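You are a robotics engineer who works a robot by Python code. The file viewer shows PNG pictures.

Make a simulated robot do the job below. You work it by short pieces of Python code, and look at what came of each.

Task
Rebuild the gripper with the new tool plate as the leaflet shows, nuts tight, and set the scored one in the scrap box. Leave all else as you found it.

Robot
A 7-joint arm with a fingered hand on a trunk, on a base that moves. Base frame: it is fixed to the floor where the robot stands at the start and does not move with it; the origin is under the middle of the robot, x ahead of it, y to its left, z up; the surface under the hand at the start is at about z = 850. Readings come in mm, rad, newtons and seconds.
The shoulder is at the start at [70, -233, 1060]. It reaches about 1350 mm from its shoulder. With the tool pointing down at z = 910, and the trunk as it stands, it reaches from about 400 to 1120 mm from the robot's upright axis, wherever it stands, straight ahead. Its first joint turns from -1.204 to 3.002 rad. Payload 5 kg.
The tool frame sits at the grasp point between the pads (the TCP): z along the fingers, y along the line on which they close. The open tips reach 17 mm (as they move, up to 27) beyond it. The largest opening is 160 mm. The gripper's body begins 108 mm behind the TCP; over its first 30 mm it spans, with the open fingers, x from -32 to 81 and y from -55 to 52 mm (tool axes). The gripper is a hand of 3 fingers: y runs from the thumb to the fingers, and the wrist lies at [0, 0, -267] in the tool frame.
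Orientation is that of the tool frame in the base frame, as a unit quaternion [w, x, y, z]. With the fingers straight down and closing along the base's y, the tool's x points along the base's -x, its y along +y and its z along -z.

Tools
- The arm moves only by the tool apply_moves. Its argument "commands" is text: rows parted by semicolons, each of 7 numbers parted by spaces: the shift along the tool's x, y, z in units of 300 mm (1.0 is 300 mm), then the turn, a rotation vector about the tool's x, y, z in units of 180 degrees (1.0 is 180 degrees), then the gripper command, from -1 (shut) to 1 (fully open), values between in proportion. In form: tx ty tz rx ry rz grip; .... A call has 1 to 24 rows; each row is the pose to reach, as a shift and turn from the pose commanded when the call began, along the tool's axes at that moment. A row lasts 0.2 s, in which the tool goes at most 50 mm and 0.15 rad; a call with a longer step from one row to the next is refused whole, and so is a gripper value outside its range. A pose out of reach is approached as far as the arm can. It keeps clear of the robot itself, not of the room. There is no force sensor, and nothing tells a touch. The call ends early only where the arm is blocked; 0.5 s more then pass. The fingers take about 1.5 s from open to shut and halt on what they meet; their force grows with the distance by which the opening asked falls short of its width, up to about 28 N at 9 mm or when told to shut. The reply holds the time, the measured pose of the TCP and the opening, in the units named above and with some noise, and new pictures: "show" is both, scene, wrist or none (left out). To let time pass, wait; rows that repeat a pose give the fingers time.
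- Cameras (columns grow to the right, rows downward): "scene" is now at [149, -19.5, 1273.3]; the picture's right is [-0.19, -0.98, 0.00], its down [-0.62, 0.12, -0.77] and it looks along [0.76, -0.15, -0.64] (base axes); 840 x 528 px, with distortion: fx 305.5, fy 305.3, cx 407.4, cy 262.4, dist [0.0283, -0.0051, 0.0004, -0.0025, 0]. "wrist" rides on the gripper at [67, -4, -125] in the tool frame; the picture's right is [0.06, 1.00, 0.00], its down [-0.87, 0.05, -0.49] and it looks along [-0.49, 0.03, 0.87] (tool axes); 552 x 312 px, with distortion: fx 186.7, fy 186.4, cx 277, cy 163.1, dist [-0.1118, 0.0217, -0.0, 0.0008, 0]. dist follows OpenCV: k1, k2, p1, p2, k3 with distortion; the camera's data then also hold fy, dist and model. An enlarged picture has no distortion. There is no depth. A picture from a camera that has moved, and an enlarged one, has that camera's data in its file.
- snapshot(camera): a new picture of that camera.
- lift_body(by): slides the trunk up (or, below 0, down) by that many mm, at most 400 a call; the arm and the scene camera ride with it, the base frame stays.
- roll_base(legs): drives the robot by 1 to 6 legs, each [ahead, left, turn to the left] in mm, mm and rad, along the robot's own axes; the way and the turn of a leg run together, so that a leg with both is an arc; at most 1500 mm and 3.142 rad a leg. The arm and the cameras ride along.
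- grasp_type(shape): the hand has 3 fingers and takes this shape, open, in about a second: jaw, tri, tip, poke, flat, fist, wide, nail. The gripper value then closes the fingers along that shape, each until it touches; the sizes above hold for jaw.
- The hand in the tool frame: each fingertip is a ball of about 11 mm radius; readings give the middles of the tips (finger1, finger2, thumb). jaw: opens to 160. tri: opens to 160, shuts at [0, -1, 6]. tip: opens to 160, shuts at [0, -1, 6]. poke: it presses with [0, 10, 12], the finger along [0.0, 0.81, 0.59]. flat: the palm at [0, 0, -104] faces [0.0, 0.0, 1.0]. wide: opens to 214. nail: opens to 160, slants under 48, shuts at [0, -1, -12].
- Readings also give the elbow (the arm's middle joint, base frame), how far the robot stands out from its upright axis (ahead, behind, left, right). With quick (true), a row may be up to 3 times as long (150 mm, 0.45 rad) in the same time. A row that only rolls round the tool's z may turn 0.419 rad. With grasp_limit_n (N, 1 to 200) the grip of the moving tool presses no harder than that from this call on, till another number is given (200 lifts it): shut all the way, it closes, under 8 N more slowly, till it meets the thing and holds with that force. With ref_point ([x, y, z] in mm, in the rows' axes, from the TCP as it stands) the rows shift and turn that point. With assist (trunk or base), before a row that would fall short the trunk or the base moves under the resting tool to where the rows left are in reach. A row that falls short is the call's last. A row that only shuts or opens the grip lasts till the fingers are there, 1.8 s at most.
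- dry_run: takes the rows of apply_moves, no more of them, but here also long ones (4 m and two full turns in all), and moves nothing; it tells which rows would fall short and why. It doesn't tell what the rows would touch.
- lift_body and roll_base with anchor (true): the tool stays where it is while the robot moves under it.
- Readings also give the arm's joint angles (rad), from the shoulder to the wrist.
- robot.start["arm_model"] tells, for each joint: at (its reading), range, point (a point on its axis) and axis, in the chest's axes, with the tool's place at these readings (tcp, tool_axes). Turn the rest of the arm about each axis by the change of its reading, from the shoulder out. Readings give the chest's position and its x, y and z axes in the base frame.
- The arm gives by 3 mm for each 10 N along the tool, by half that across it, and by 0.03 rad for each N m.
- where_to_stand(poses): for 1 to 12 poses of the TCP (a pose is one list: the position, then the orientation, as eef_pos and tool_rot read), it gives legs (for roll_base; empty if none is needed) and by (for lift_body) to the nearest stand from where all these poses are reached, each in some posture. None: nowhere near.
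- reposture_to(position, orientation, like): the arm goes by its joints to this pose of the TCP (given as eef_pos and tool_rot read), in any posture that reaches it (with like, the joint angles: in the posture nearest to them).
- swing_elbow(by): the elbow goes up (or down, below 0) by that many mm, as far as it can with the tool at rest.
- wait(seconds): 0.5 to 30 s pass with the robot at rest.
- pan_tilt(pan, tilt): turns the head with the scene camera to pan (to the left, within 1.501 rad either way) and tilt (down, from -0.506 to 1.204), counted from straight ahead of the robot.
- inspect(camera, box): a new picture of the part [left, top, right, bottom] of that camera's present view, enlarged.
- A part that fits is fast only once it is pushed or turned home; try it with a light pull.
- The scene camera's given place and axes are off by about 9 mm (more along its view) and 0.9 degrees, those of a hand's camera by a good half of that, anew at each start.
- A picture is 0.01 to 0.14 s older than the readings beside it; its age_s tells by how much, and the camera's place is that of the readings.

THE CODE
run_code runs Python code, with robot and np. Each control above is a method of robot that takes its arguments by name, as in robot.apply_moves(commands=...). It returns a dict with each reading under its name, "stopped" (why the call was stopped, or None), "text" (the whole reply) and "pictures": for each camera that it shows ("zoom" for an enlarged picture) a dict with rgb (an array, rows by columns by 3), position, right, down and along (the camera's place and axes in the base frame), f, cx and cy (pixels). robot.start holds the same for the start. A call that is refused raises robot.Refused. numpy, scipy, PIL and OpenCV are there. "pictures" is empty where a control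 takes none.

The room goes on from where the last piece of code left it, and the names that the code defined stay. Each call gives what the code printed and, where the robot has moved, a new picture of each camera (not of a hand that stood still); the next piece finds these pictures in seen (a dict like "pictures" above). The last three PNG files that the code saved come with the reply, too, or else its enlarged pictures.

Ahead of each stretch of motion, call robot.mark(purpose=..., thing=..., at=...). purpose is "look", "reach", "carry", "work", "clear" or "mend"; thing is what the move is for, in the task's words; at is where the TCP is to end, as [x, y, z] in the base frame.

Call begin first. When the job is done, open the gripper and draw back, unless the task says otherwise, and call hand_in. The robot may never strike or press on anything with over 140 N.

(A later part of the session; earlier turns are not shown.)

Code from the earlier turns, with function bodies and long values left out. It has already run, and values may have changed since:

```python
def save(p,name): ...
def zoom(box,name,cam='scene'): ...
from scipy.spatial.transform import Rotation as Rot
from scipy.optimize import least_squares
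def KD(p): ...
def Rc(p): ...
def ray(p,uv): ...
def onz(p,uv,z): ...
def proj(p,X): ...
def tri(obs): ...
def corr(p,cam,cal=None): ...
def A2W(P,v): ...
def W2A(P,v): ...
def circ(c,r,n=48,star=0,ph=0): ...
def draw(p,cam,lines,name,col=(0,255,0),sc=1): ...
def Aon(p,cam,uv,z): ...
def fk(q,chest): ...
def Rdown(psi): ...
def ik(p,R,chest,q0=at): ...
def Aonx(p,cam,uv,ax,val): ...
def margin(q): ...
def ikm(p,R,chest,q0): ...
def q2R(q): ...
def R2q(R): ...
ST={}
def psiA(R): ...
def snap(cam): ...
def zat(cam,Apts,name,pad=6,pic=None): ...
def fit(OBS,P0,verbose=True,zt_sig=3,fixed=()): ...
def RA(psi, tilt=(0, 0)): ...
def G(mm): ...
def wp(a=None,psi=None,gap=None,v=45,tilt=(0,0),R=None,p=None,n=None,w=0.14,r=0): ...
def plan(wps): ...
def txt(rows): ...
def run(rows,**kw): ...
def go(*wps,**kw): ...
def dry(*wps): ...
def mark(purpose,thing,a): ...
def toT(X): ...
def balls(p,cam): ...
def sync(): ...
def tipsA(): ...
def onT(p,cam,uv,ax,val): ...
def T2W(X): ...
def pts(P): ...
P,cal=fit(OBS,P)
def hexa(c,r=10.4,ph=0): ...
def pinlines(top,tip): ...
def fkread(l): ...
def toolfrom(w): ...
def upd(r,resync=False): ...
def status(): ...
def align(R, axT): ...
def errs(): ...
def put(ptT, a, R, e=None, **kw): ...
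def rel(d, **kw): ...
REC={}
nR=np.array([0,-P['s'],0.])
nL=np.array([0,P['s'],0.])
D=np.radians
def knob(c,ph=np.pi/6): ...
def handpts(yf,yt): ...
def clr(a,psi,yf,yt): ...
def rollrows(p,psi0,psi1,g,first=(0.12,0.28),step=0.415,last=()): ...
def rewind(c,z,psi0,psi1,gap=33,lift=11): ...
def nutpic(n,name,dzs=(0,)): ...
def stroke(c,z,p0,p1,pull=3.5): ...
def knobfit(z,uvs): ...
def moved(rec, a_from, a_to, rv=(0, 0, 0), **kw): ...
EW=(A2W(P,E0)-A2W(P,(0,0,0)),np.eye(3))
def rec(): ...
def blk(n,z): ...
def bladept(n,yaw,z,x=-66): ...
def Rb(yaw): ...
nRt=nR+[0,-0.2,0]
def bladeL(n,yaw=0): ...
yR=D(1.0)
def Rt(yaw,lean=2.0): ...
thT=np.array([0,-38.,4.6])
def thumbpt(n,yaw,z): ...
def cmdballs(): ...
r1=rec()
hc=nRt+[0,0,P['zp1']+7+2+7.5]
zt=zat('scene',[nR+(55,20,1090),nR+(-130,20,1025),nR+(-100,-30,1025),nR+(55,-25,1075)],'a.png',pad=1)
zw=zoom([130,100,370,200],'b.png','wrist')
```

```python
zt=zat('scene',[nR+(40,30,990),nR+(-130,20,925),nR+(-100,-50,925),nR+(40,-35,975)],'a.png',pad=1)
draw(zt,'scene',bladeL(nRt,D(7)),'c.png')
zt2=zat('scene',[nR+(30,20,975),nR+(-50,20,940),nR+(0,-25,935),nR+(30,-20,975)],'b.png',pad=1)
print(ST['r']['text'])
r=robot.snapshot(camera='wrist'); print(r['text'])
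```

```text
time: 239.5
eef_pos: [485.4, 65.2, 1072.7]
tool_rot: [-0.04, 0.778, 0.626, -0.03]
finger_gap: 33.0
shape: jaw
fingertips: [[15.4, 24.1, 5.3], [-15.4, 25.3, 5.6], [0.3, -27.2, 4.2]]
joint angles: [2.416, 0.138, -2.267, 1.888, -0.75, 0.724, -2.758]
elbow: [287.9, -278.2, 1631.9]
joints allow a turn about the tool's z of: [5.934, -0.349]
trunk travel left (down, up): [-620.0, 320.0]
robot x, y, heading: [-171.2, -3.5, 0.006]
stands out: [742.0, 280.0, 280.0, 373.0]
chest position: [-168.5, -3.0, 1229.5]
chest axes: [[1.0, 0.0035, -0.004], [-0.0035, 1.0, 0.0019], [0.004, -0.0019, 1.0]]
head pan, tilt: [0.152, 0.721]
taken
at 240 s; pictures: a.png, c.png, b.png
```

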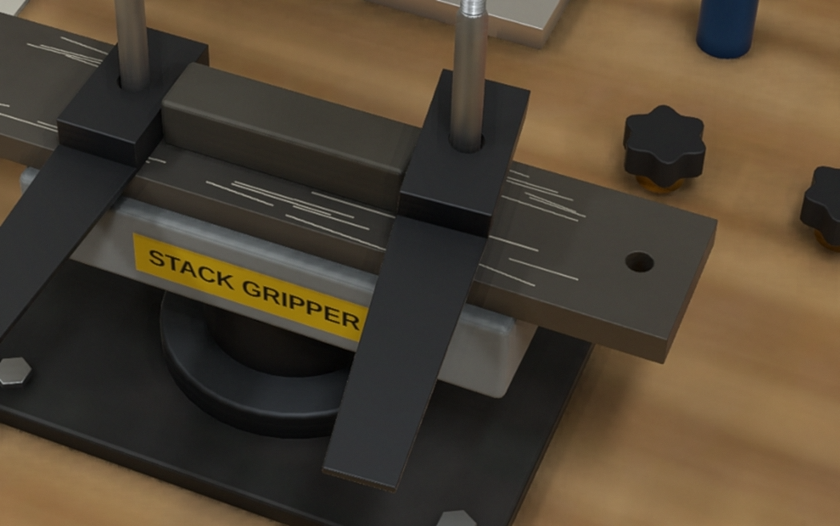

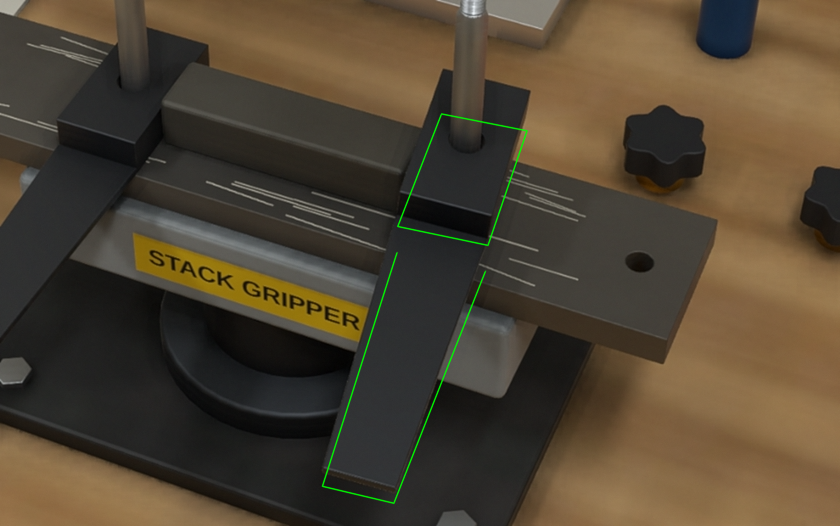

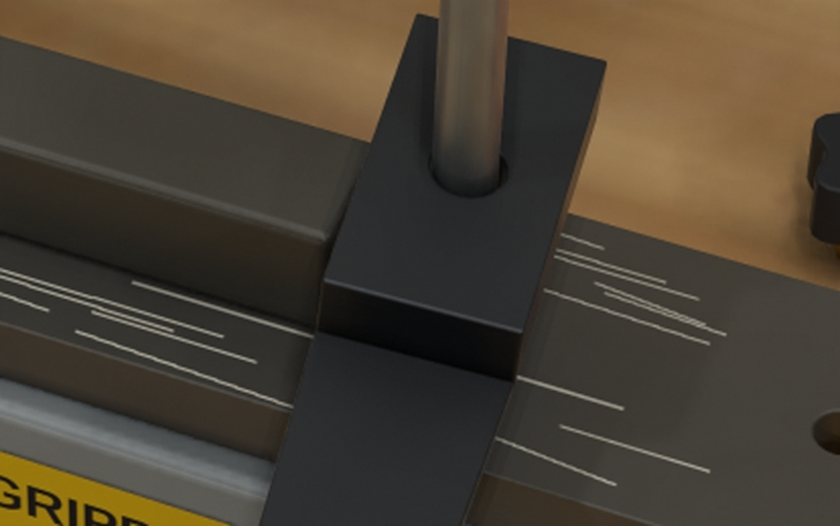

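```python
TINE=dict(FL=(-28.4,14.7,15),FR=(-28.4,-14.7,15),BL=(27.5,14.7,15),BR=(27.5,-14.7,15),hole=(0,0,15),rL=(-28.4,14.6,3.7),rR=(-28.4,-14.6,3.7),tL=(-124.4,10.7,2.0),tR=(-124.4,-10.7,2.0))
def posefit(model,obs,x0,sig=(20,20,20,.2,.2,.2),frame='A'):
    x0=np.array(x0,float)
    def X(x,ks):
        L=Rot.from_rotvec(x[3:]).apply([model[k] for k in ks])+x[:3]; return A2W(P,L) if frame=='A' else T2W(L)
    def res(x): return np.concatenate([(proj(corr(p,c),X(x,list(o)))-np.array(list(o.values()))).ravel() for p,c,o in obs]+[(x-x0)/np.array(sig)])
    s=least_squares(res,x0,loss='soft_l1'); sd=np.sqrt(np.diag(np.linalg.inv(s.jac.T@s.jac)))
    print('pos',s.x[:3],'deg',np.degrees(s.x[3:]),'sd',sd[:3],np.degrees(sd[3:]),'maxres %.1f'%np.abs(s.fun[:-6]).max()); return s.x
xt=posefit(TINE,[(zt2,'scene',dict(FL=(325,280),FR=(523,331),BL=(419,14),BR=(607,61),hole=(469,167),rL=(315,331),rR=(514,381))),(zt,'scene',dict(tL=(323,467),tR=(395,484),BR=(530,90),FL=(402,191))),(zw,'wrist',dict(tL=(163,79),tR=(171,113),FL=(310,79),BL=(409,78)))],[0,-60.3,962,0,-.07,.12],sig=(.5,.5,20,.05,.1,.2))
for p_,ps_ in [((-130,290,875),180),((-130,471,875),180),((-150,471,875),180)]:
    q,e=ikm(A2W(P,p_),RA(D(ps_)),np.array([-167,-2.3,1230.]),np.array([2,.2,-1.9,1.9,-1.05,.4,-1.])); print(p_,q,round(margin(q),2),round(e,2))
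zr=zat('scene',[(-110,480,862),(-190,480,850),(-190,280,850),(-110,280,862)],'a.png',pad=3)
```

```text
pos [ -0.37 -59.97 963.73] deg [ 4.86 -4.2   7.52] sd [0.32 0.16 0.32] [0.39 0.18 0.11] maxres 4.2
(-130, 290, 875) [ 1.78 -0.4  -1.83  1.27 -1.3   0.29 -1.22] 0.0 0.01
(-130, 471, 875) [ 1.57 -0.4  -1.6   1.12 -1.27  0.   -1.38] 0.0 83.02
(-150, 471, 875) [ 1.57 -0.4  -1.6   1.15 -1.26 -0.   -1.35] 0.0 84.38
at 240 s; pictures: a.png
```

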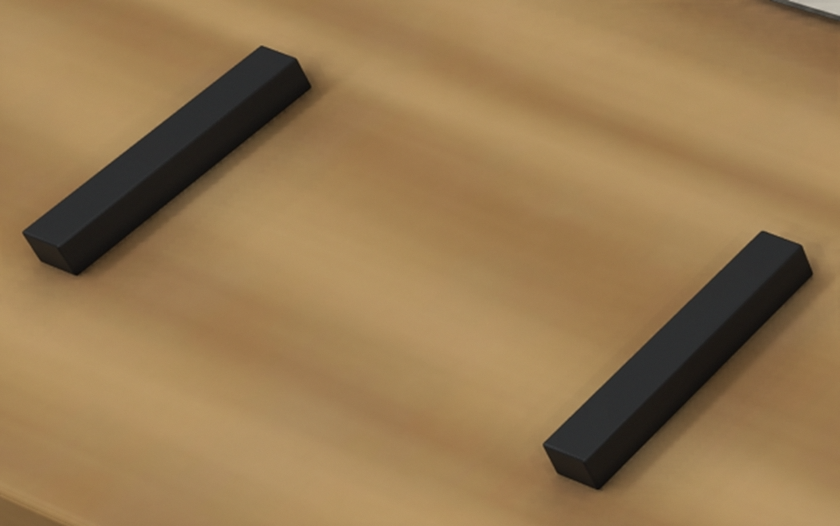

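```python
def tinelines(x,frame='A'):
    Q=Rot.from_rotvec(x[3:]); f=(lambda L:A2W(P,L)) if frame=='A' else T2W
    return [f(Q.apply([TINE[k] for k in ks])+x[:3]) for ks in (('FL','FR','BR','BL','FL'),('rL','tL','tR','rR','rL'))]+[f(Q.apply(circ((0,0,15),5.75))+x[:3])]
draw(zt2,'scene',tinelines(xt),'c.png')
RzA=Rot.from_rotvec([0,0,P['yaw']]).as_matrix()
def Rfor(x,psi=np.pi,lean=0.7): return RzA@Rot.from_rotvec(x[3:]).as_matrix()@RzA.T@align(RA(psi),[0,-np.sin(D(lean)),np.cos(D(lean))])
thC=np.array([0,-25.,4.6])
def onpart(x,l): return Rot.from_rotvec(x[3:]).apply(l)+x[:3]
tp=onpart(xt,(0,24.3,14)); tp[2]=979.4; print(tp)
mark('mend','right tine',(0,-60,983))
go(put(thC,tp+[0,0,62],Rfor(xt),EW,gap=46),put(thC,tp+[0,0,12],Rfor(xt),EW,v=25),put(thC,tp+[0,0,0],Rfor(xt),EW,v=6),grasp_limit_n=200)
print(tipsA())
zt=zat('scene',[nR+(30,45,1010),nR+(-60,45,955),nR+(-40,-50,945),nR+(20,-50,1000)],'a.png',pad=1)
zw=zoom([200,90,360,220],'b.png','wrist')
```

```text
[ -4.56 -37.22 979.4 ]
t 243.7 A [ -4.19 -60.6  983.65] psi 3.277 err [-3.63  1.69  2.96] rerr [4.5 3.4 2.4] gap 44.7 tips [[15.1, 34.3, 7.2], [-15.1, 33.3, 7.2], [0.0, -35.3, 5.3]] 
   q [2.227, 0.22, -2.135, 2.028, -0.894, 0.309, -1.269] stop None
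[[ 15.84 -91.95 975.16]
 [-14.15 -94.87 972.94]
 [ -8.61 -25.28 980.93]]
at 244 s; pictures: scene, wrist, c.png, a.png, b.png
```

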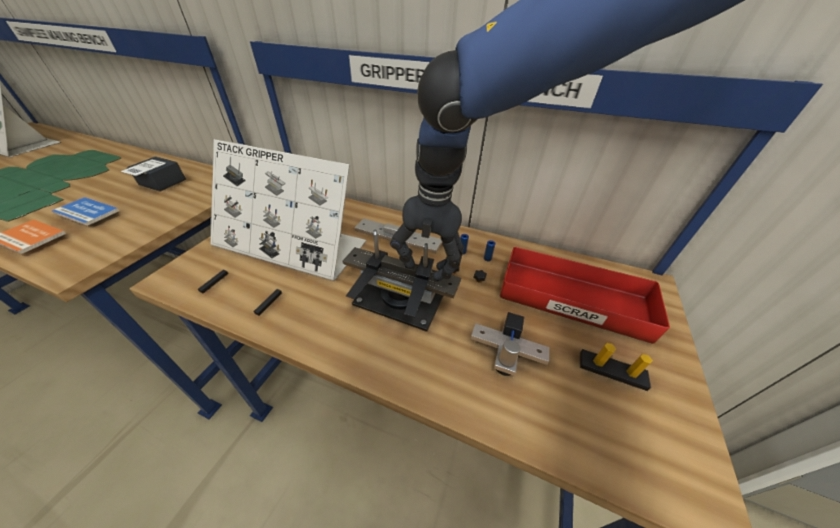

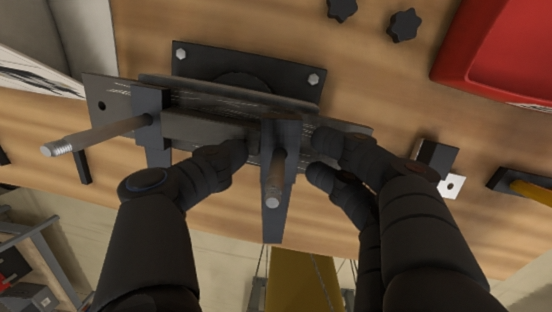

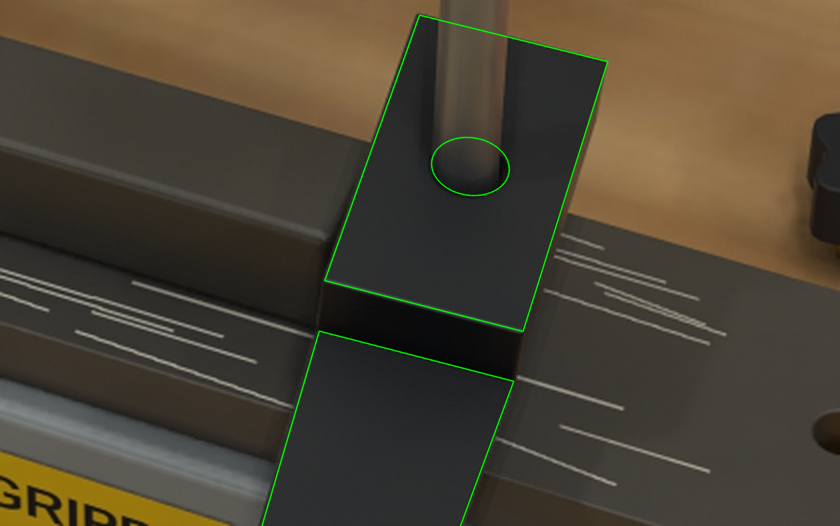

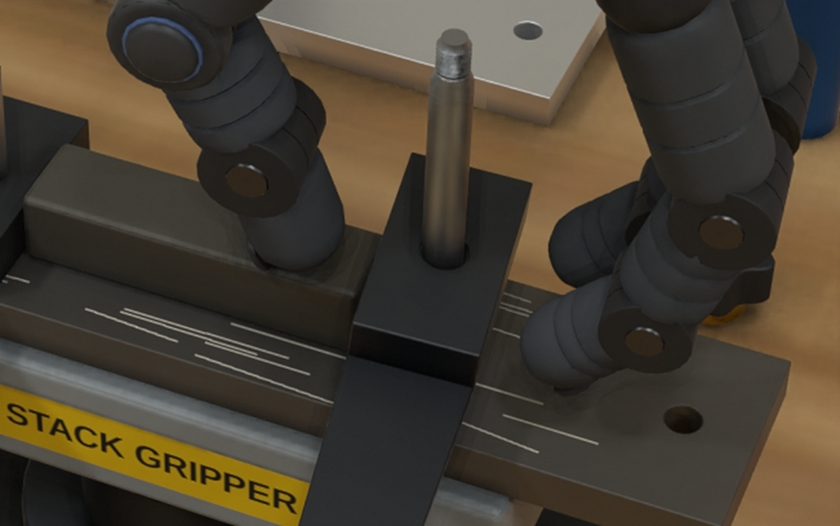

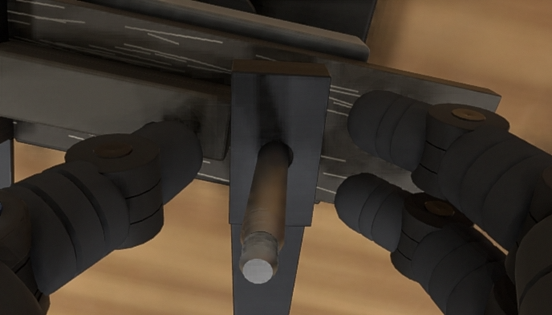

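```python
go(wp(gap=0,n=1),wp(n=1)); print(tipsA())
r1=rec(); zw0=zoom([200,90,360,220],'c.png','wrist')
hc=onpart(xt,(0,0,7.5)); lev=Rot.from_rotvec([0,0,xt[5]])*Rot.from_rotvec(xt[3:]).inv(); rvl=lev.as_rotvec(); print(np.degrees(rvl))
go(moved(r1,hc,hc+[0,0,4],rvl*0.5,n=1),moved(r1,hc,hc+[0,0,12],rvl*0.85,n=2)); print(tipsA())
zt=zat('scene',[nR+(30,45,1020),nR+(-130,45,955),nR+(-120,-50,955),nR+(20,-50,1010)],'a.png',pad=1)
zw=zoom([200,90,360,220],'b.png','wrist')
```

```text
t 245.4 A [ -2.65 -60.57 984.77] psi 3.278 err [-2.09  1.72  4.08] rerr [10.9  4.   3.3] gap 26.5 tips [[14.9, 24.3, 5.6], [-14.5, 24.5, 5.6], [0.2, -21.8, 4.1]] 
   q [2.225, 0.223, -2.133, 2.028, -0.89, 0.309, -1.269] stop None
[[ 15.74 -82.14 978.43]
 [-13.3  -86.16 976.18]
 [ -5.15 -38.66 982.43]]
[-5.12  3.87 -0.01]
t 246.3 A [ -1.86 -59.79 994.16] psi 3.265 err [-1.85  1.78  1.41] rerr [ 1.7  1.  -7.5] gap 26.4 tips [[14.9, 24.3, 5.6], [-14.5, 24.5, 5.6], [-0.5, -22.6, 3.8]] 
   q [2.234, 0.18, -2.135, 1.962, -0.941, 0.435, -1.295] stop None
[[ 15.98 -82.05 988.69]
 [-13.17 -85.87 988.37]
 [ -5.11 -37.41 990.39]]
at 246 s; pictures: scene, wrist, c.png, a.png, b.png
```

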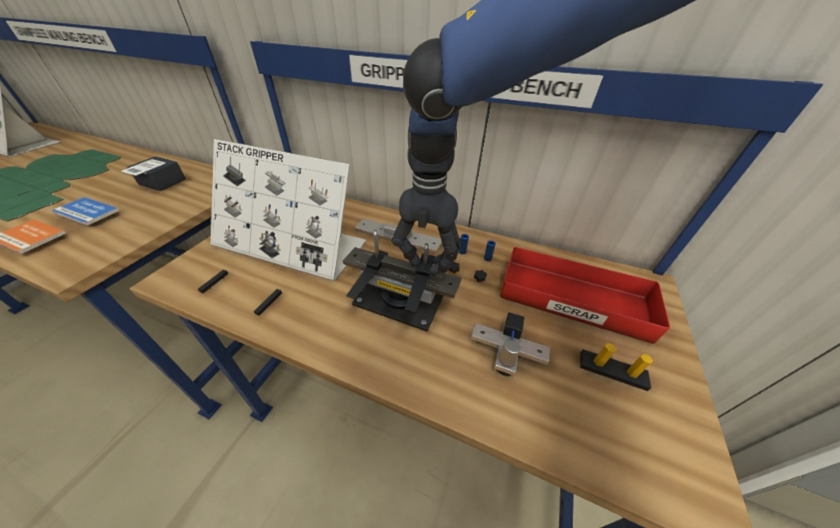

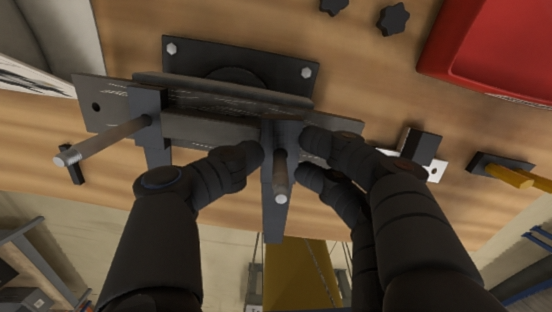

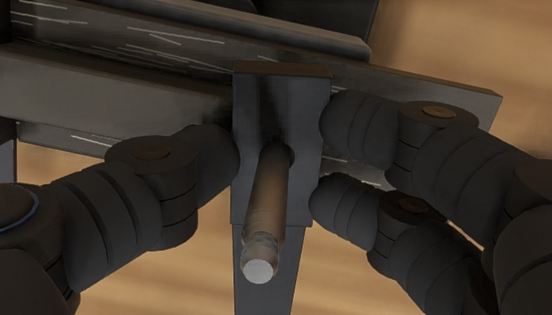

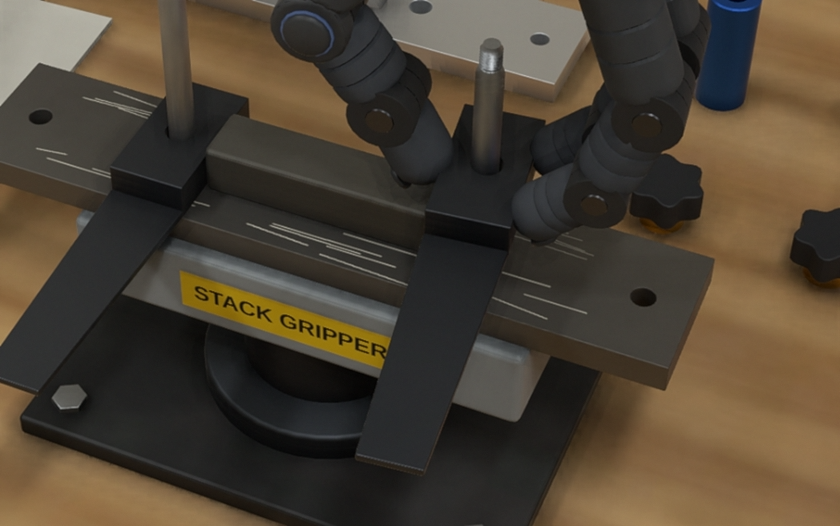

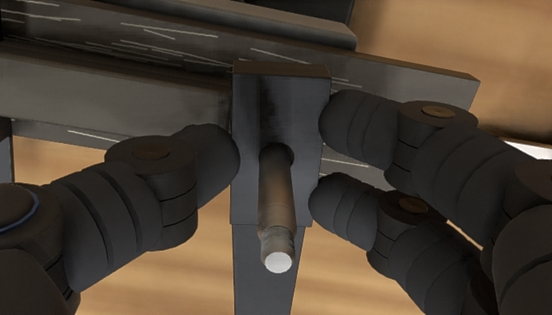

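```python
zt2=zat('scene',[nR+(30,20,1000),nR+(-50,20,975),nR+(0,-25,965),nR+(30,-20,1000)],'a.png',pad=1)
zw=zoom([235,105,325,250],'b.png','wrist')
zw2=zoom([235,105,325,190],'c.png','wrist')
```

```text
at 246 s; pictures: a.png, b.png, c.png
```

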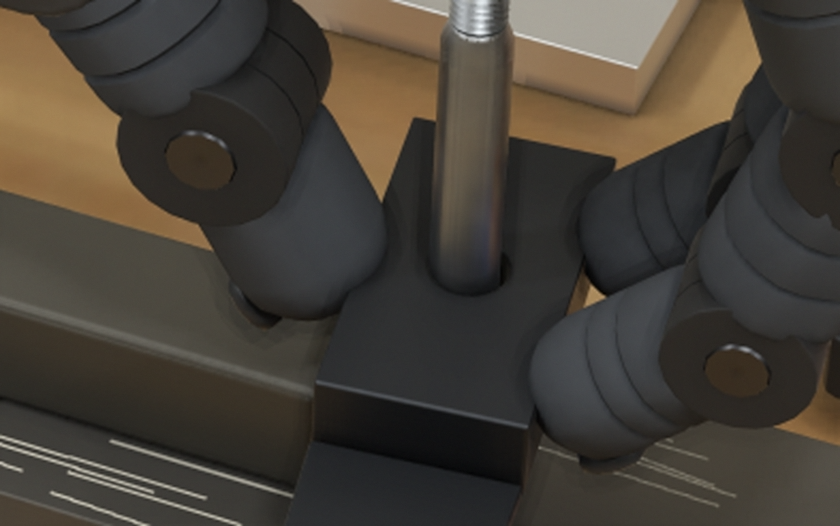

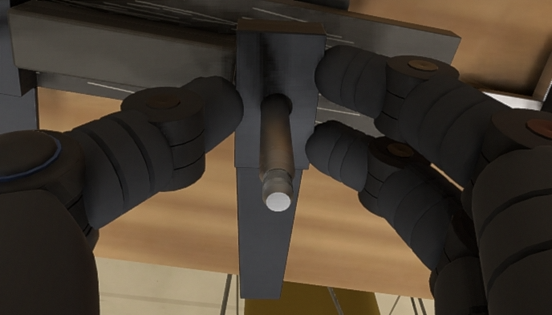

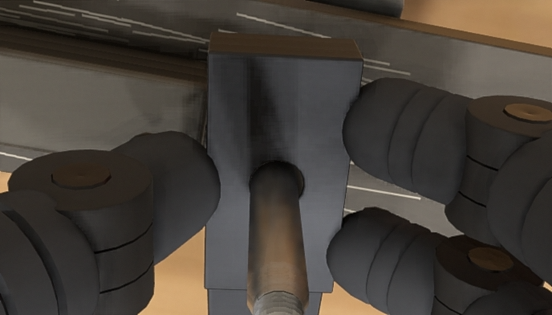

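```python
so=[(zt2,'scene',dict(FL=(316,381),FR=(530,425),BL=(414,118),BR=(616,158),rL=(313,443),rR=(520,486))),(zt,'scene',dict(tL=(356,456),tR=(425,468)))]
wo=[(zw2,'wrist',dict(BL=(208,53),BR=(363,59),FL=(204,289),FR=(332,292))),(zw,'wrist',dict(tL=(240,298),tR=(279,298)))]
xs=posefit(TINE,so,[0,-60.3,975,0,0,.13],sig=(.7,.7,20,.1,.1,.2))
xw=posefit(TINE,wo,[0,-60.3,975,0,0,.13],sig=(20,20,20,.05,.1,.2))
xb=posefit(TINE,so+wo,[0,-60.3,975,0,0,.13])
print(tipsA(),W2A(P,np.array(cmdballs())))
draw(zt2,'scene',balls(zt2,'scene')+tinelines(xs),'a.png')
```

```text
pos [ -0.3  -60.71 972.87] deg [ 1.19 -1.25  7.51] sd [0.72 0.28 0.68] [0.44 0.24 0.13] maxres 2.6
pos [ -0.78 -60.6  972.07] deg [ 2.01 -0.86  7.34] sd [0.59 0.35 1.3 ] [1.27 0.49 0.2 ] maxres 1.6
pos [ -0.37 -60.74 972.93] deg [ 1.17 -1.23  7.46] sd [0.14 0.11 0.14] [0.42 0.16 0.11] maxres 2.7
[[ 15.98 -82.05 988.69]
 [-13.17 -85.87 988.37]
 [ -5.11 -37.41 990.39]] [[ 17.   -83.7  988.94]
 [-12.12 -87.74 988.59]
 [ -4.42 -39.22 990.54]]
at 246 s; pictures: a.png
```

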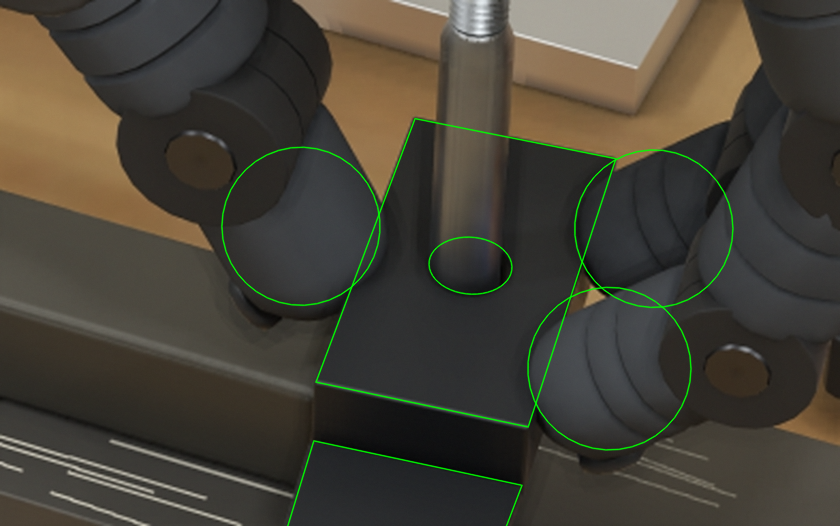

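```python
r1=rec(); hc=onpart(xb,(0,0,7.5))
mark('carry','right tine',(-120,-120,872))
go(moved(r1,hc,hc+[0,0.3,10],(D(-1),D(1),0),n=2),moved(r1,hc,hc+[0,0.4,40],(D(-1),D(1),0),v=8))
zw2=zoom([235,105,325,190],'c.png','wrist')
if ST['r']['finger_gap']>24:
    go(moved(r1,hc,hc+[0,0.4,80],(D(-1),D(1),0),v=8))
zw3_=zoom([235,105,325,190],'b.png','wrist')
zt=zat('scene',[nR+(30,45,1090),nR+(-130,45,1035),nR+(-120,-50,1035),nR+(20,-50,1080)],'a.png',pad=1)
```

```text
t 247.9 A [  -2.86  -59.31 1034.64] psi 3.267 err [-3.06  1.65  1.89] rerr [ 5.6 -2.7 -6.3] gap 26.3 tips [[14.9, 24.3, 5.6], [-14.5, 24.5, 5.6], [-0.5, -22.6, 3.8]] 
   q [2.279, 0.183, -2.11, 1.937, -0.976, 0.518, -1.316] stop None
t 249.3 A [  -0.95  -60.19 1075.21] psi 3.266 err [-1.16  0.76  2.46] rerr [ 4.9 -3.3 -6.5] gap 26.3 tips [[14.9, 24.3, 5.6], [-14.5, 24.5, 5.6], [-0.7, -21.9, 4.1]] 
   q [2.33, 0.19, -2.098, 1.922, -0.993, 0.581, -1.333] stop None
at 249 s; pictures: scene, wrist, c.png, b.png, a.png
```

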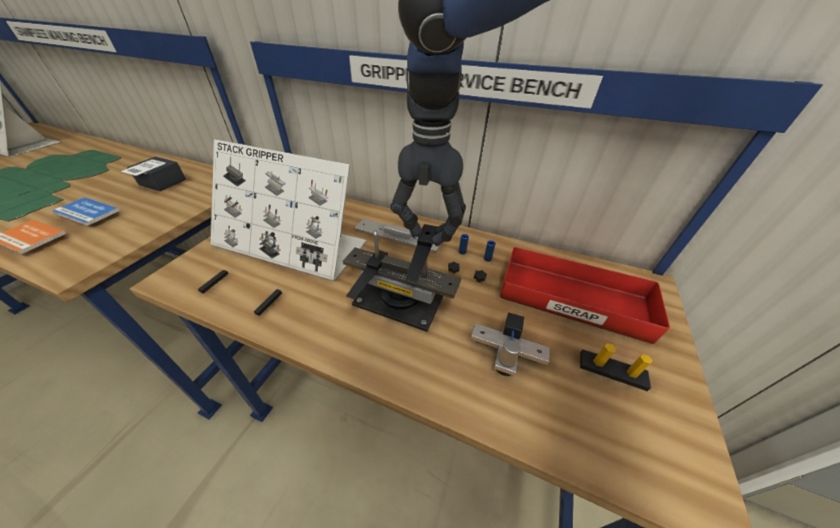

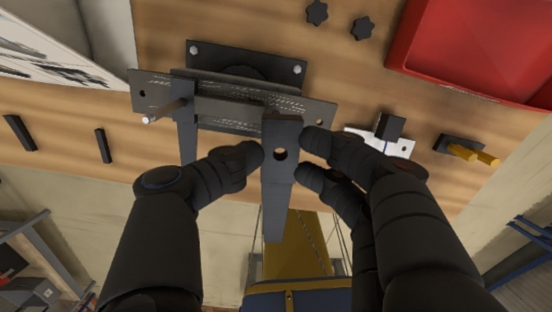

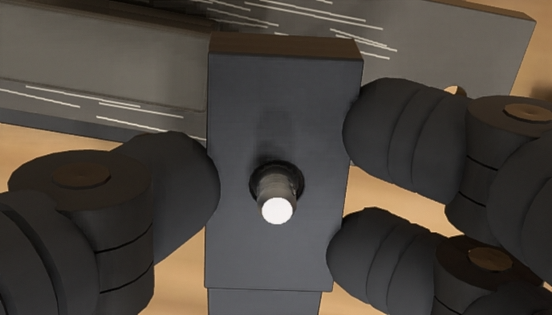

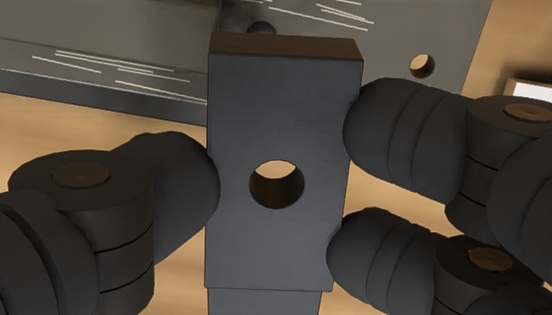

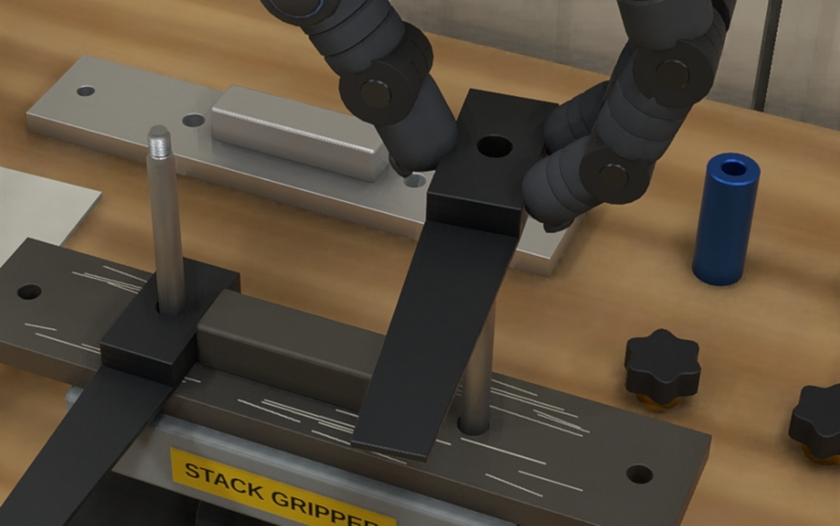

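```python
r2=rec(); REC['tRup']=r2; hb=np.array([-0.3,-60.3,1052.9]); TR=np.array([-120,-75,P['zt']]); yz=(0,0,D(-7.4))
go(moved(r2,hb,hb+[-60,-5,4],(0,0,D(-3)),v=30,r=30),moved(r2,hb,TR+[0,0,150],yz,v=30,r=30),moved(r2,hb,TR+[0,0,15],yz,v=30),moved(r2,hb,TR+[0,0,-0.5],yz,v=6))
REC['tRT']=rec()
zw2=zoom([235,105,325,190],'c.png','wrist')
zt=zat('scene',[TR+(30,45,30),TR+(-130,45,0),TR+(-120,-50,0),TR+(20,-50,30)],'a.png',pad=1)
```

```text
t 252.3 A [-120.08  -73.52  870.03] psi 3.139 err [-0.5   2.19  0.58] rerr [-3.4  0.1 -4.5] gap 26.3 tips [[14.9, 24.3, 5.6], [-14.5, 24.5, 5.6], [-0.7, -21.9, 4.1]] 
   q [2.08, 0.105, -2.128, 2.155, -0.908, 0.188, -0.941] stop None
at 252 s; pictures: scene, wrist, c.png, a.png
```

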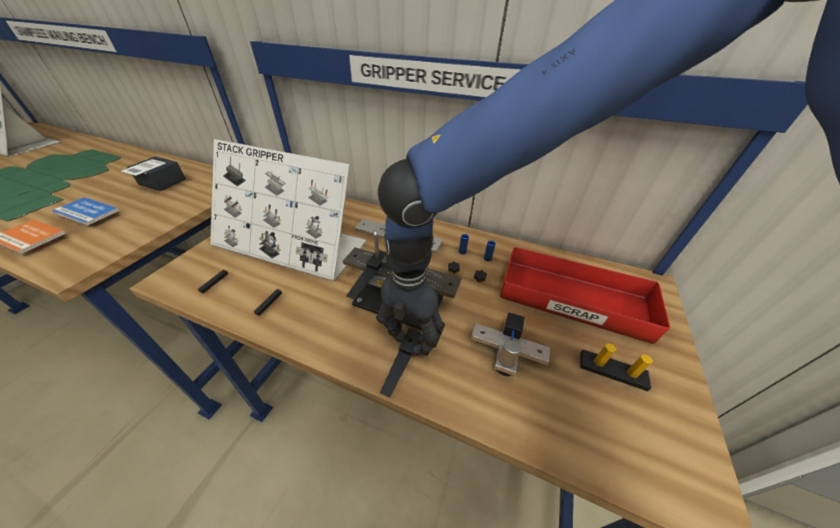

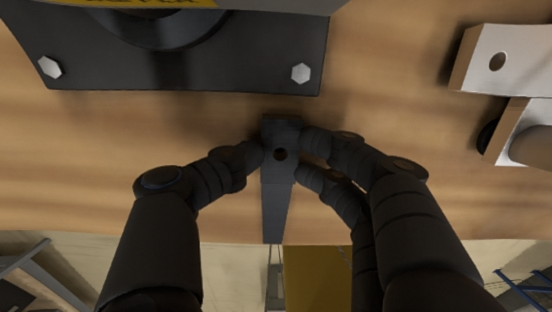

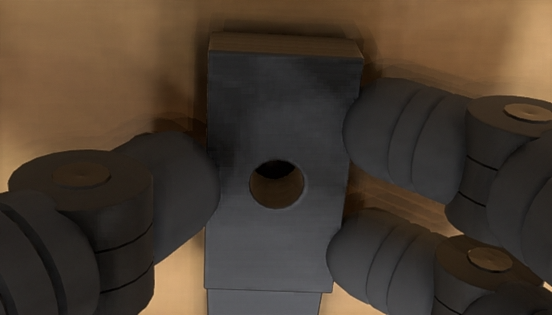

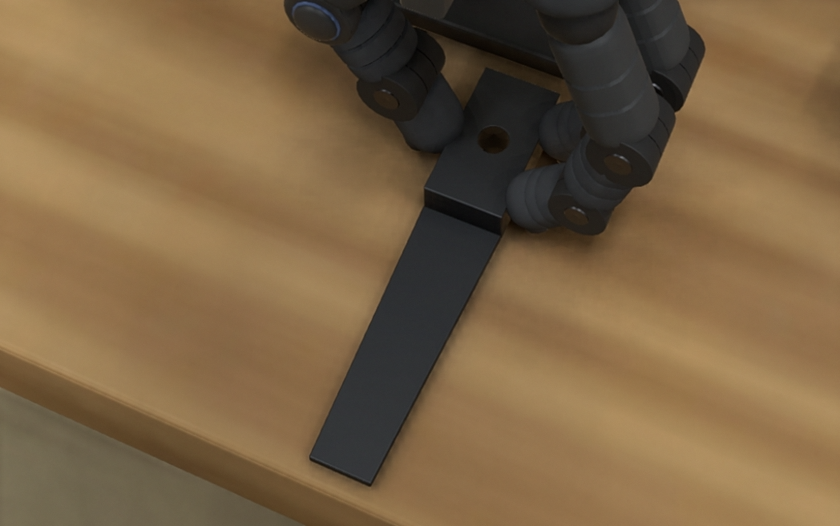

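```python
mark('clear','right tine',TR+[0,0,80])
go(wp(gap=46,n=1))
zw2=zoom([235,105,325,190],'c.png','wrist')
nLt=nL+[0,0.3,0]; RL=Rt(0,6.5)
mark('reach','left tine',nL+[0,0,964])
go(rel((0,0,40),v=20),wp((-115,-40,1060),D(215),gap=60,r=50),put(thT,thumbpt(nLt,0,1075),RL,EW,gap=72,r=20),put(thT,thumbpt(nLt,0,990),RL,EW,v=28),put(thT,thumbpt(nLt,0,967),RL,EW,v=11))
print(tipsA())
zt=zat('scene',[nL+(55,20,990),nL+(-130,20,935),nL+(-100,-30,935),nL+(55,-25,975)],'a.png',pad=1)
draw(zt,'scene',bladeL(nLt,0),'a.png')
zw=zoom([190,100,370,200],'b.png','wrist')
draw(zw,'wrist',[T2W([(15,25,3),(15,45,3)]),T2W([(-15,25,3),(-15,45,3)]),T2W([(0,-25,11),(0,-45,11)])],'b.png',sc=1.6)
```

```text
t 253.5 A [-120.33  -73.74  870.23] psi 3.139 err [-0.75  1.97  0.78] rerr [-3.   0.2 -4.4] gap 45.5 tips [[14.6, 32.9, 6.5], [-14.3, 32.5, 5.7], [0.3, -35.4, 5.0]] 
   q [2.08, 0.105, -2.128, 2.155, -0.908, 0.188, -0.942] stop None
t 258.1 A [  0.81  59.96 966.62] psi 4.707 err [-0.87 -0.42  0.95] rerr [-3.9  0.6 -5.3] gap 71.5 tips [[15.3, 46.3, 5.9], [-15.4, 46.2, 5.5], [-1.3, -47.7, 5.2]] 
   q [2.227, -0.063, -2.257, 1.702, -0.716, 0.661, -2.676] stop None
[[ 46.22  74.97 955.43]
 [ 46.    44.28 955.96]
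 [-47.18  58.91 966.88]]
at 258 s; pictures: scene, wrist, c.png, a.png, b.png
```

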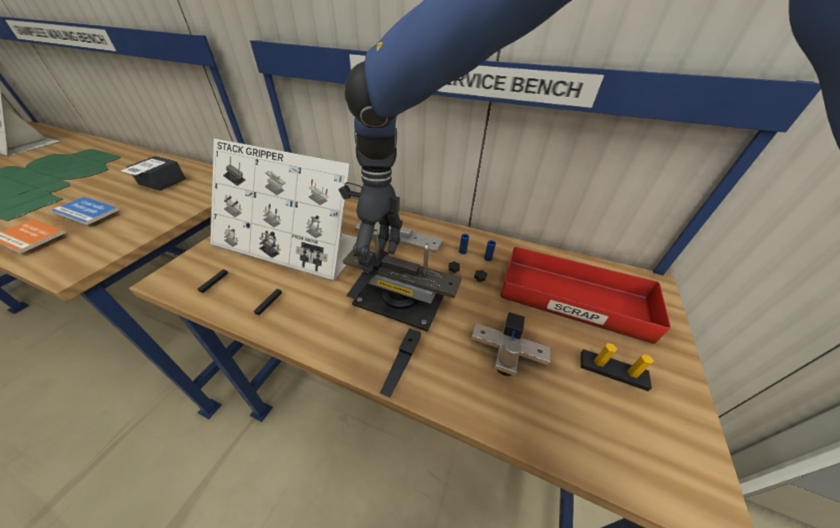

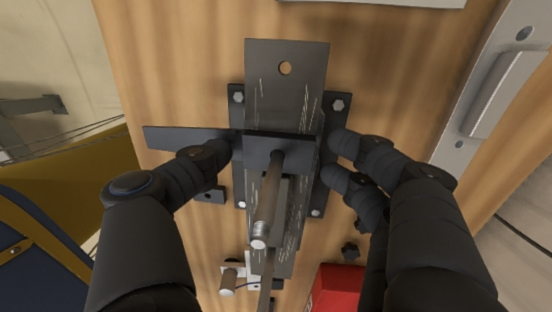

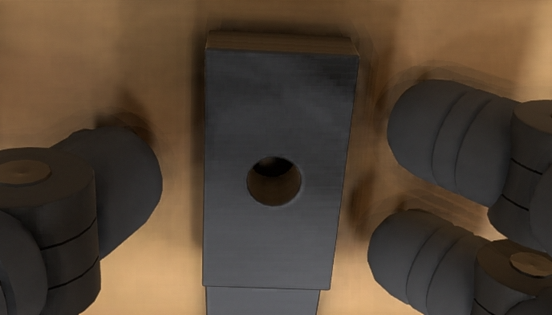

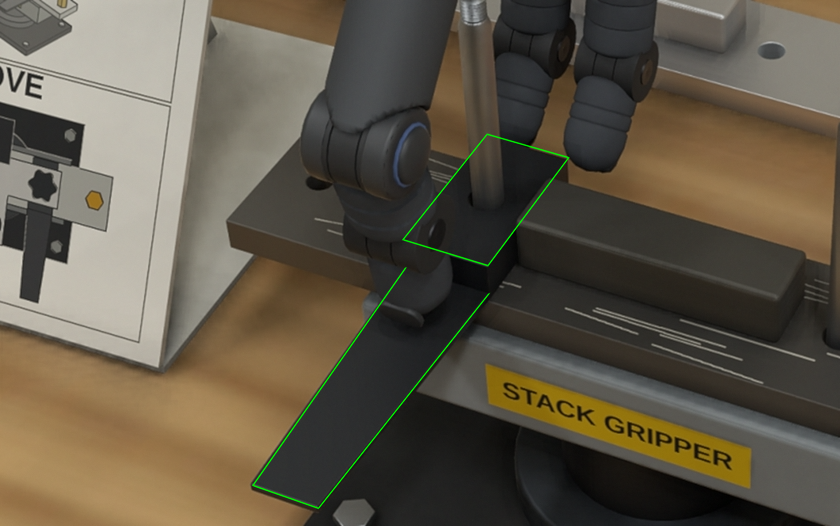

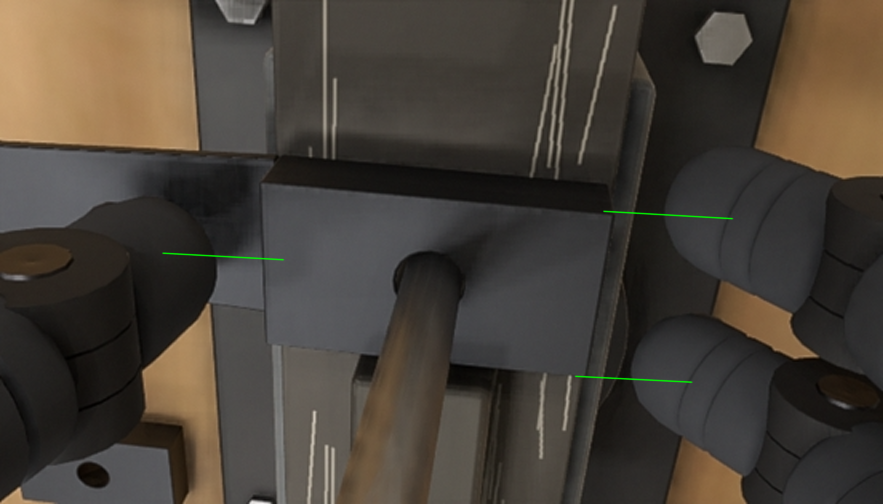

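```python
go(rel((0,0,-2.8),n=1),wp(gap=0,n=1),wp(n=1),grasp_limit_n=18); print(tipsA())
r1=rec(); zw0=zoom([190,100,370,200],'c.png','wrist')
mark('work','left tine',nL+[0,0,990])
go(rel((0,0,8),n=2)); print(tipsA())
zt=zat('scene',[nL+(55,20,990),nL+(-130,20,925),nL+(-100,-30,925),nL+(55,-25,975)],'a.png',pad=1)
draw(zt,'scene',bladeL(nLt+[0,0,7],0),'a.png')
zw=zoom([190,100,370,200],'b.png','wrist')
```

```text
t 259.7 A [  0.04  61.02 964.13] psi 4.710 err [-1.64  0.64  1.26] rerr [-2.9 -1.  -2.5] gap 51.0 tips [[15.4, 35.8, 5.6], [-15.2, 35.7, 6.5], [-0.1, -37.5, 5.3]] 
   q [2.224, -0.065, -2.258, 1.698, -0.714, 0.66, -2.677] stop None
[[ 35.02  76.3  954.5 ]
 [ 34.74  45.7  953.71]
 [-37.82  61.01 963.07]]
t 260.6 A [  1.97  60.06 973.38] psi 4.708 err [ 0.29 -0.32  2.52] rerr [-2.5 -3.1 -4.1] gap 50.5 tips [[15.4, 35.8, 5.6], [-15.2, 35.7, 6.5], [-0.1, -37.5, 5.3]] 
   q [2.234, -0.063, -2.253, 1.698, -0.719, 0.668, -2.677] stop None
[[ 36.99  75.29 963.84]
 [ 36.67  44.69 963.03]
 [-35.89  60.11 972.25]]
at 261 s; pictures: scene, wrist, c.png, a.png, b.png
```

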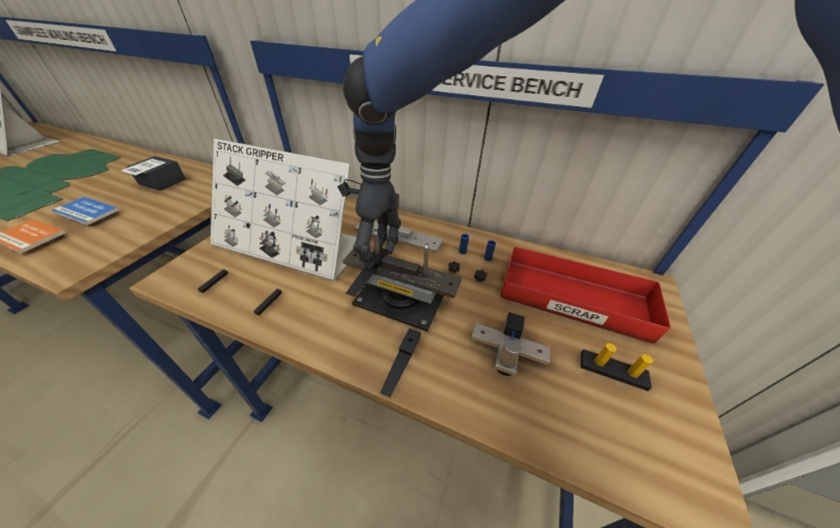

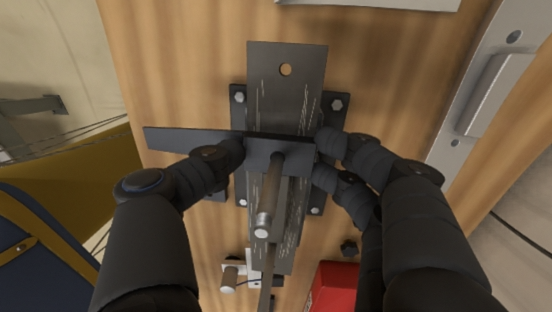

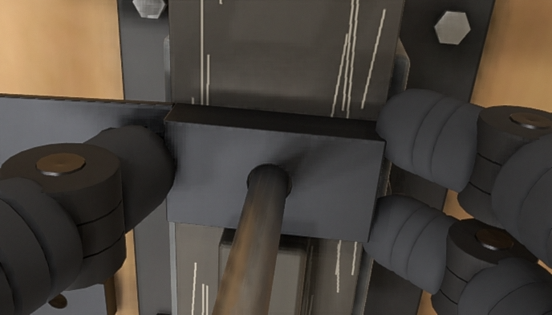

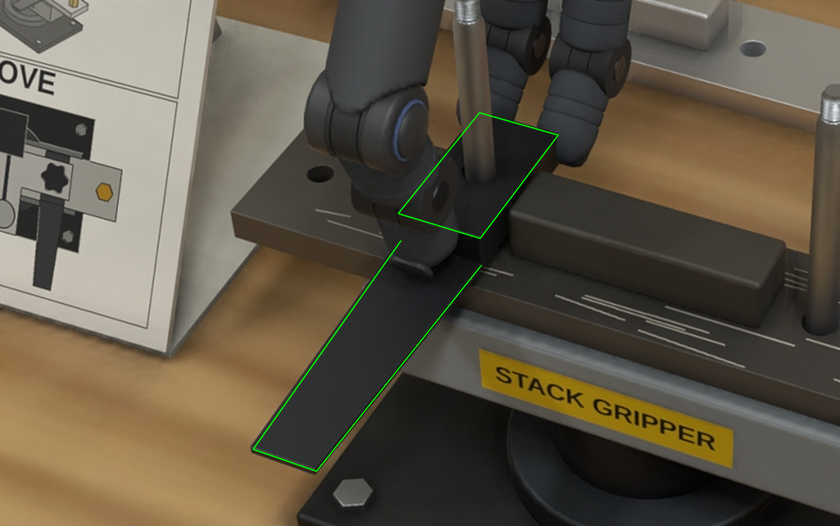

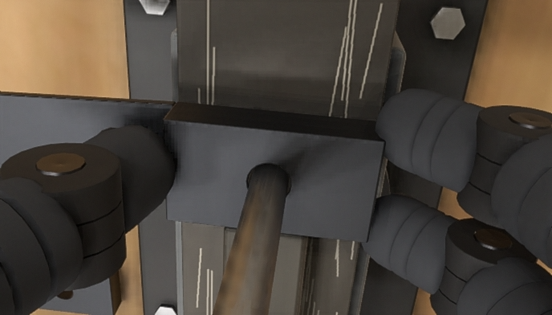

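```python
r1=rec(); hc=nLt+[0,0,P['zp1']+8]
go(moved(r1,hc,hc+[0,0,15],n=3),moved(r1,hc,hc+[0,0,15],(0,0,D(-15)),n=3),moved(r1,hc,hc+[0,0,12.8],(0,0,D(-15)),n=1))
zw=zoom([190,100,370,200],'b.png','wrist')
zt=zat('scene',[nL+(55,20,1000),nL+(-130,50,945),nL+(-100,-20,945),nL+(55,-25,990)],'a.png',pad=1)
draw(zt,'scene',bladeL(nLt+[0,0,20.5],D(-15)),'a.png')
```

```text
t 262.2 A [  0.36  61.12 985.23] psi 4.448 err [-1.26  1.17  1.56] rerr [ 0.2 -3.9 -2.2] gap 50.6 tips [[15.4, 35.8, 5.6], [-15.2, 35.7, 6.5], [-0.1, -37.5, 5.3]] 
   q [2.22, -0.019, -2.199, 1.714, -0.77, 0.637, -2.438] stop None
at 262 s; pictures: scene, wrist, b.png, a.png
```

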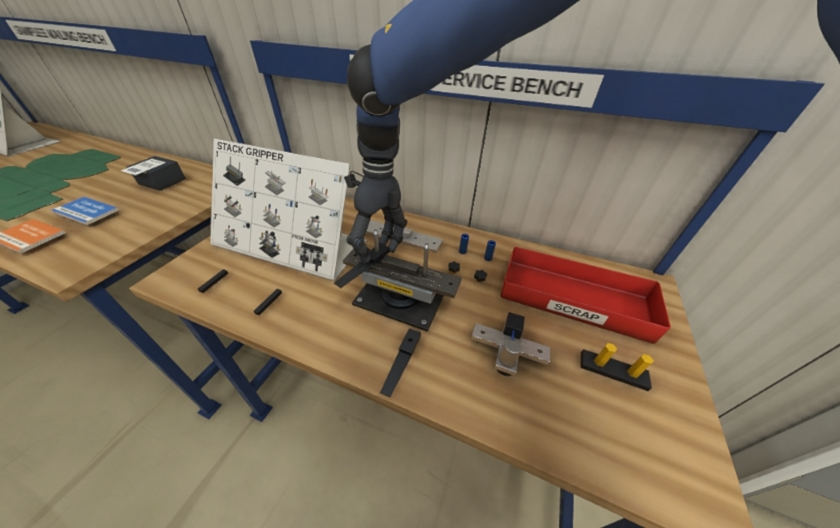

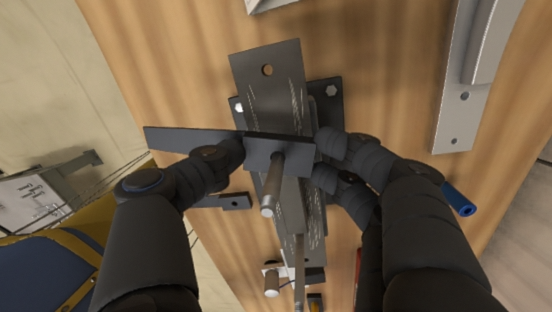

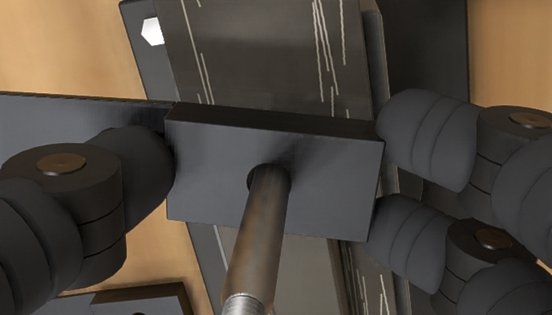

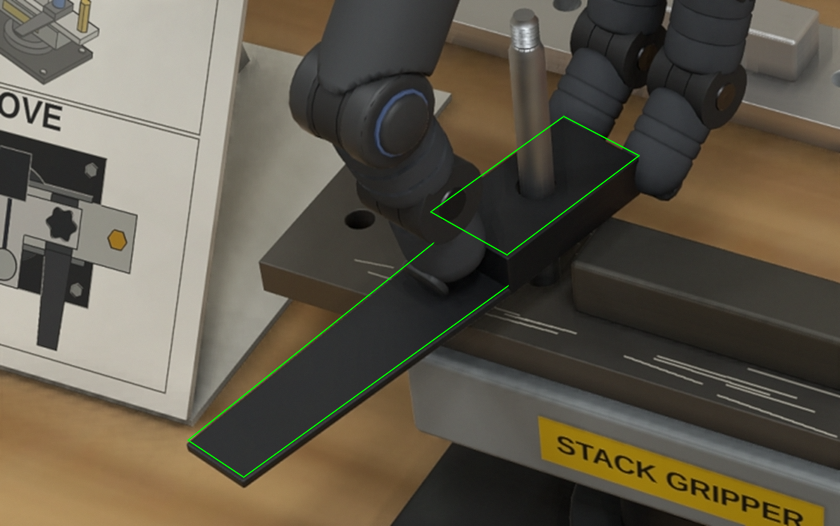

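```python
go(wp(gap=68,n=1),grasp_limit_n=200)
mark('reach','left tine',nL+[0,0,986])
x0=np.array([0,60.3,965,0,D(-3),D(-15)])
go(rel((0,0,20),v=20),put(thC,onpart(x0,(0,24.3,16))+[0,0,22],Rfor(np.r_[x0[:3],0,0,x0[5]]),EW,gap=48))
zt2=zat('scene',[nL+(30,20,990),nL+(-50,30,965),nL+(0,-25,955),nL+(30,-20,990)],'a.png',pad=1)
zt=zat('scene',[nL+(35,20,1000),nL+(-130,60,945),nL+(-120,0,945),nL+(35,-25,990)],'c.png',pad=1)
zw=zoom([225,95,335,230],'b.png','wrist')
```

```text
t 263.4 A [  0.52  61.63 985.52] psi 4.450 err [-1.1   1.68  1.85] rerr [ 0.9 -2.9 -1.1] gap 67.2 tips [[15.6, 44.5, 5.9], [-14.8, 44.3, 6.5], [-0.3, -46.1, 5.2]] 
   q [2.218, -0.019, -2.199, 1.712, -0.77, 0.639, -2.442] stop None
t 266.4 A [   0.09   60.62 1006.99] psi 2.876 err [0.09 0.83 0.54] rerr [ 2.9  4.5 -3.9] gap 47.8 tips [[15.0, 34.5, 5.7], [-14.8, 34.9, 6.6], [0.0, -36.2, 4.4]] 
   q [2.119, 0.023, -1.981, 1.705, -1.114, 0.497, -0.958] stop None
at 266 s; pictures: scene, wrist, a.png, c.png, b.png
```

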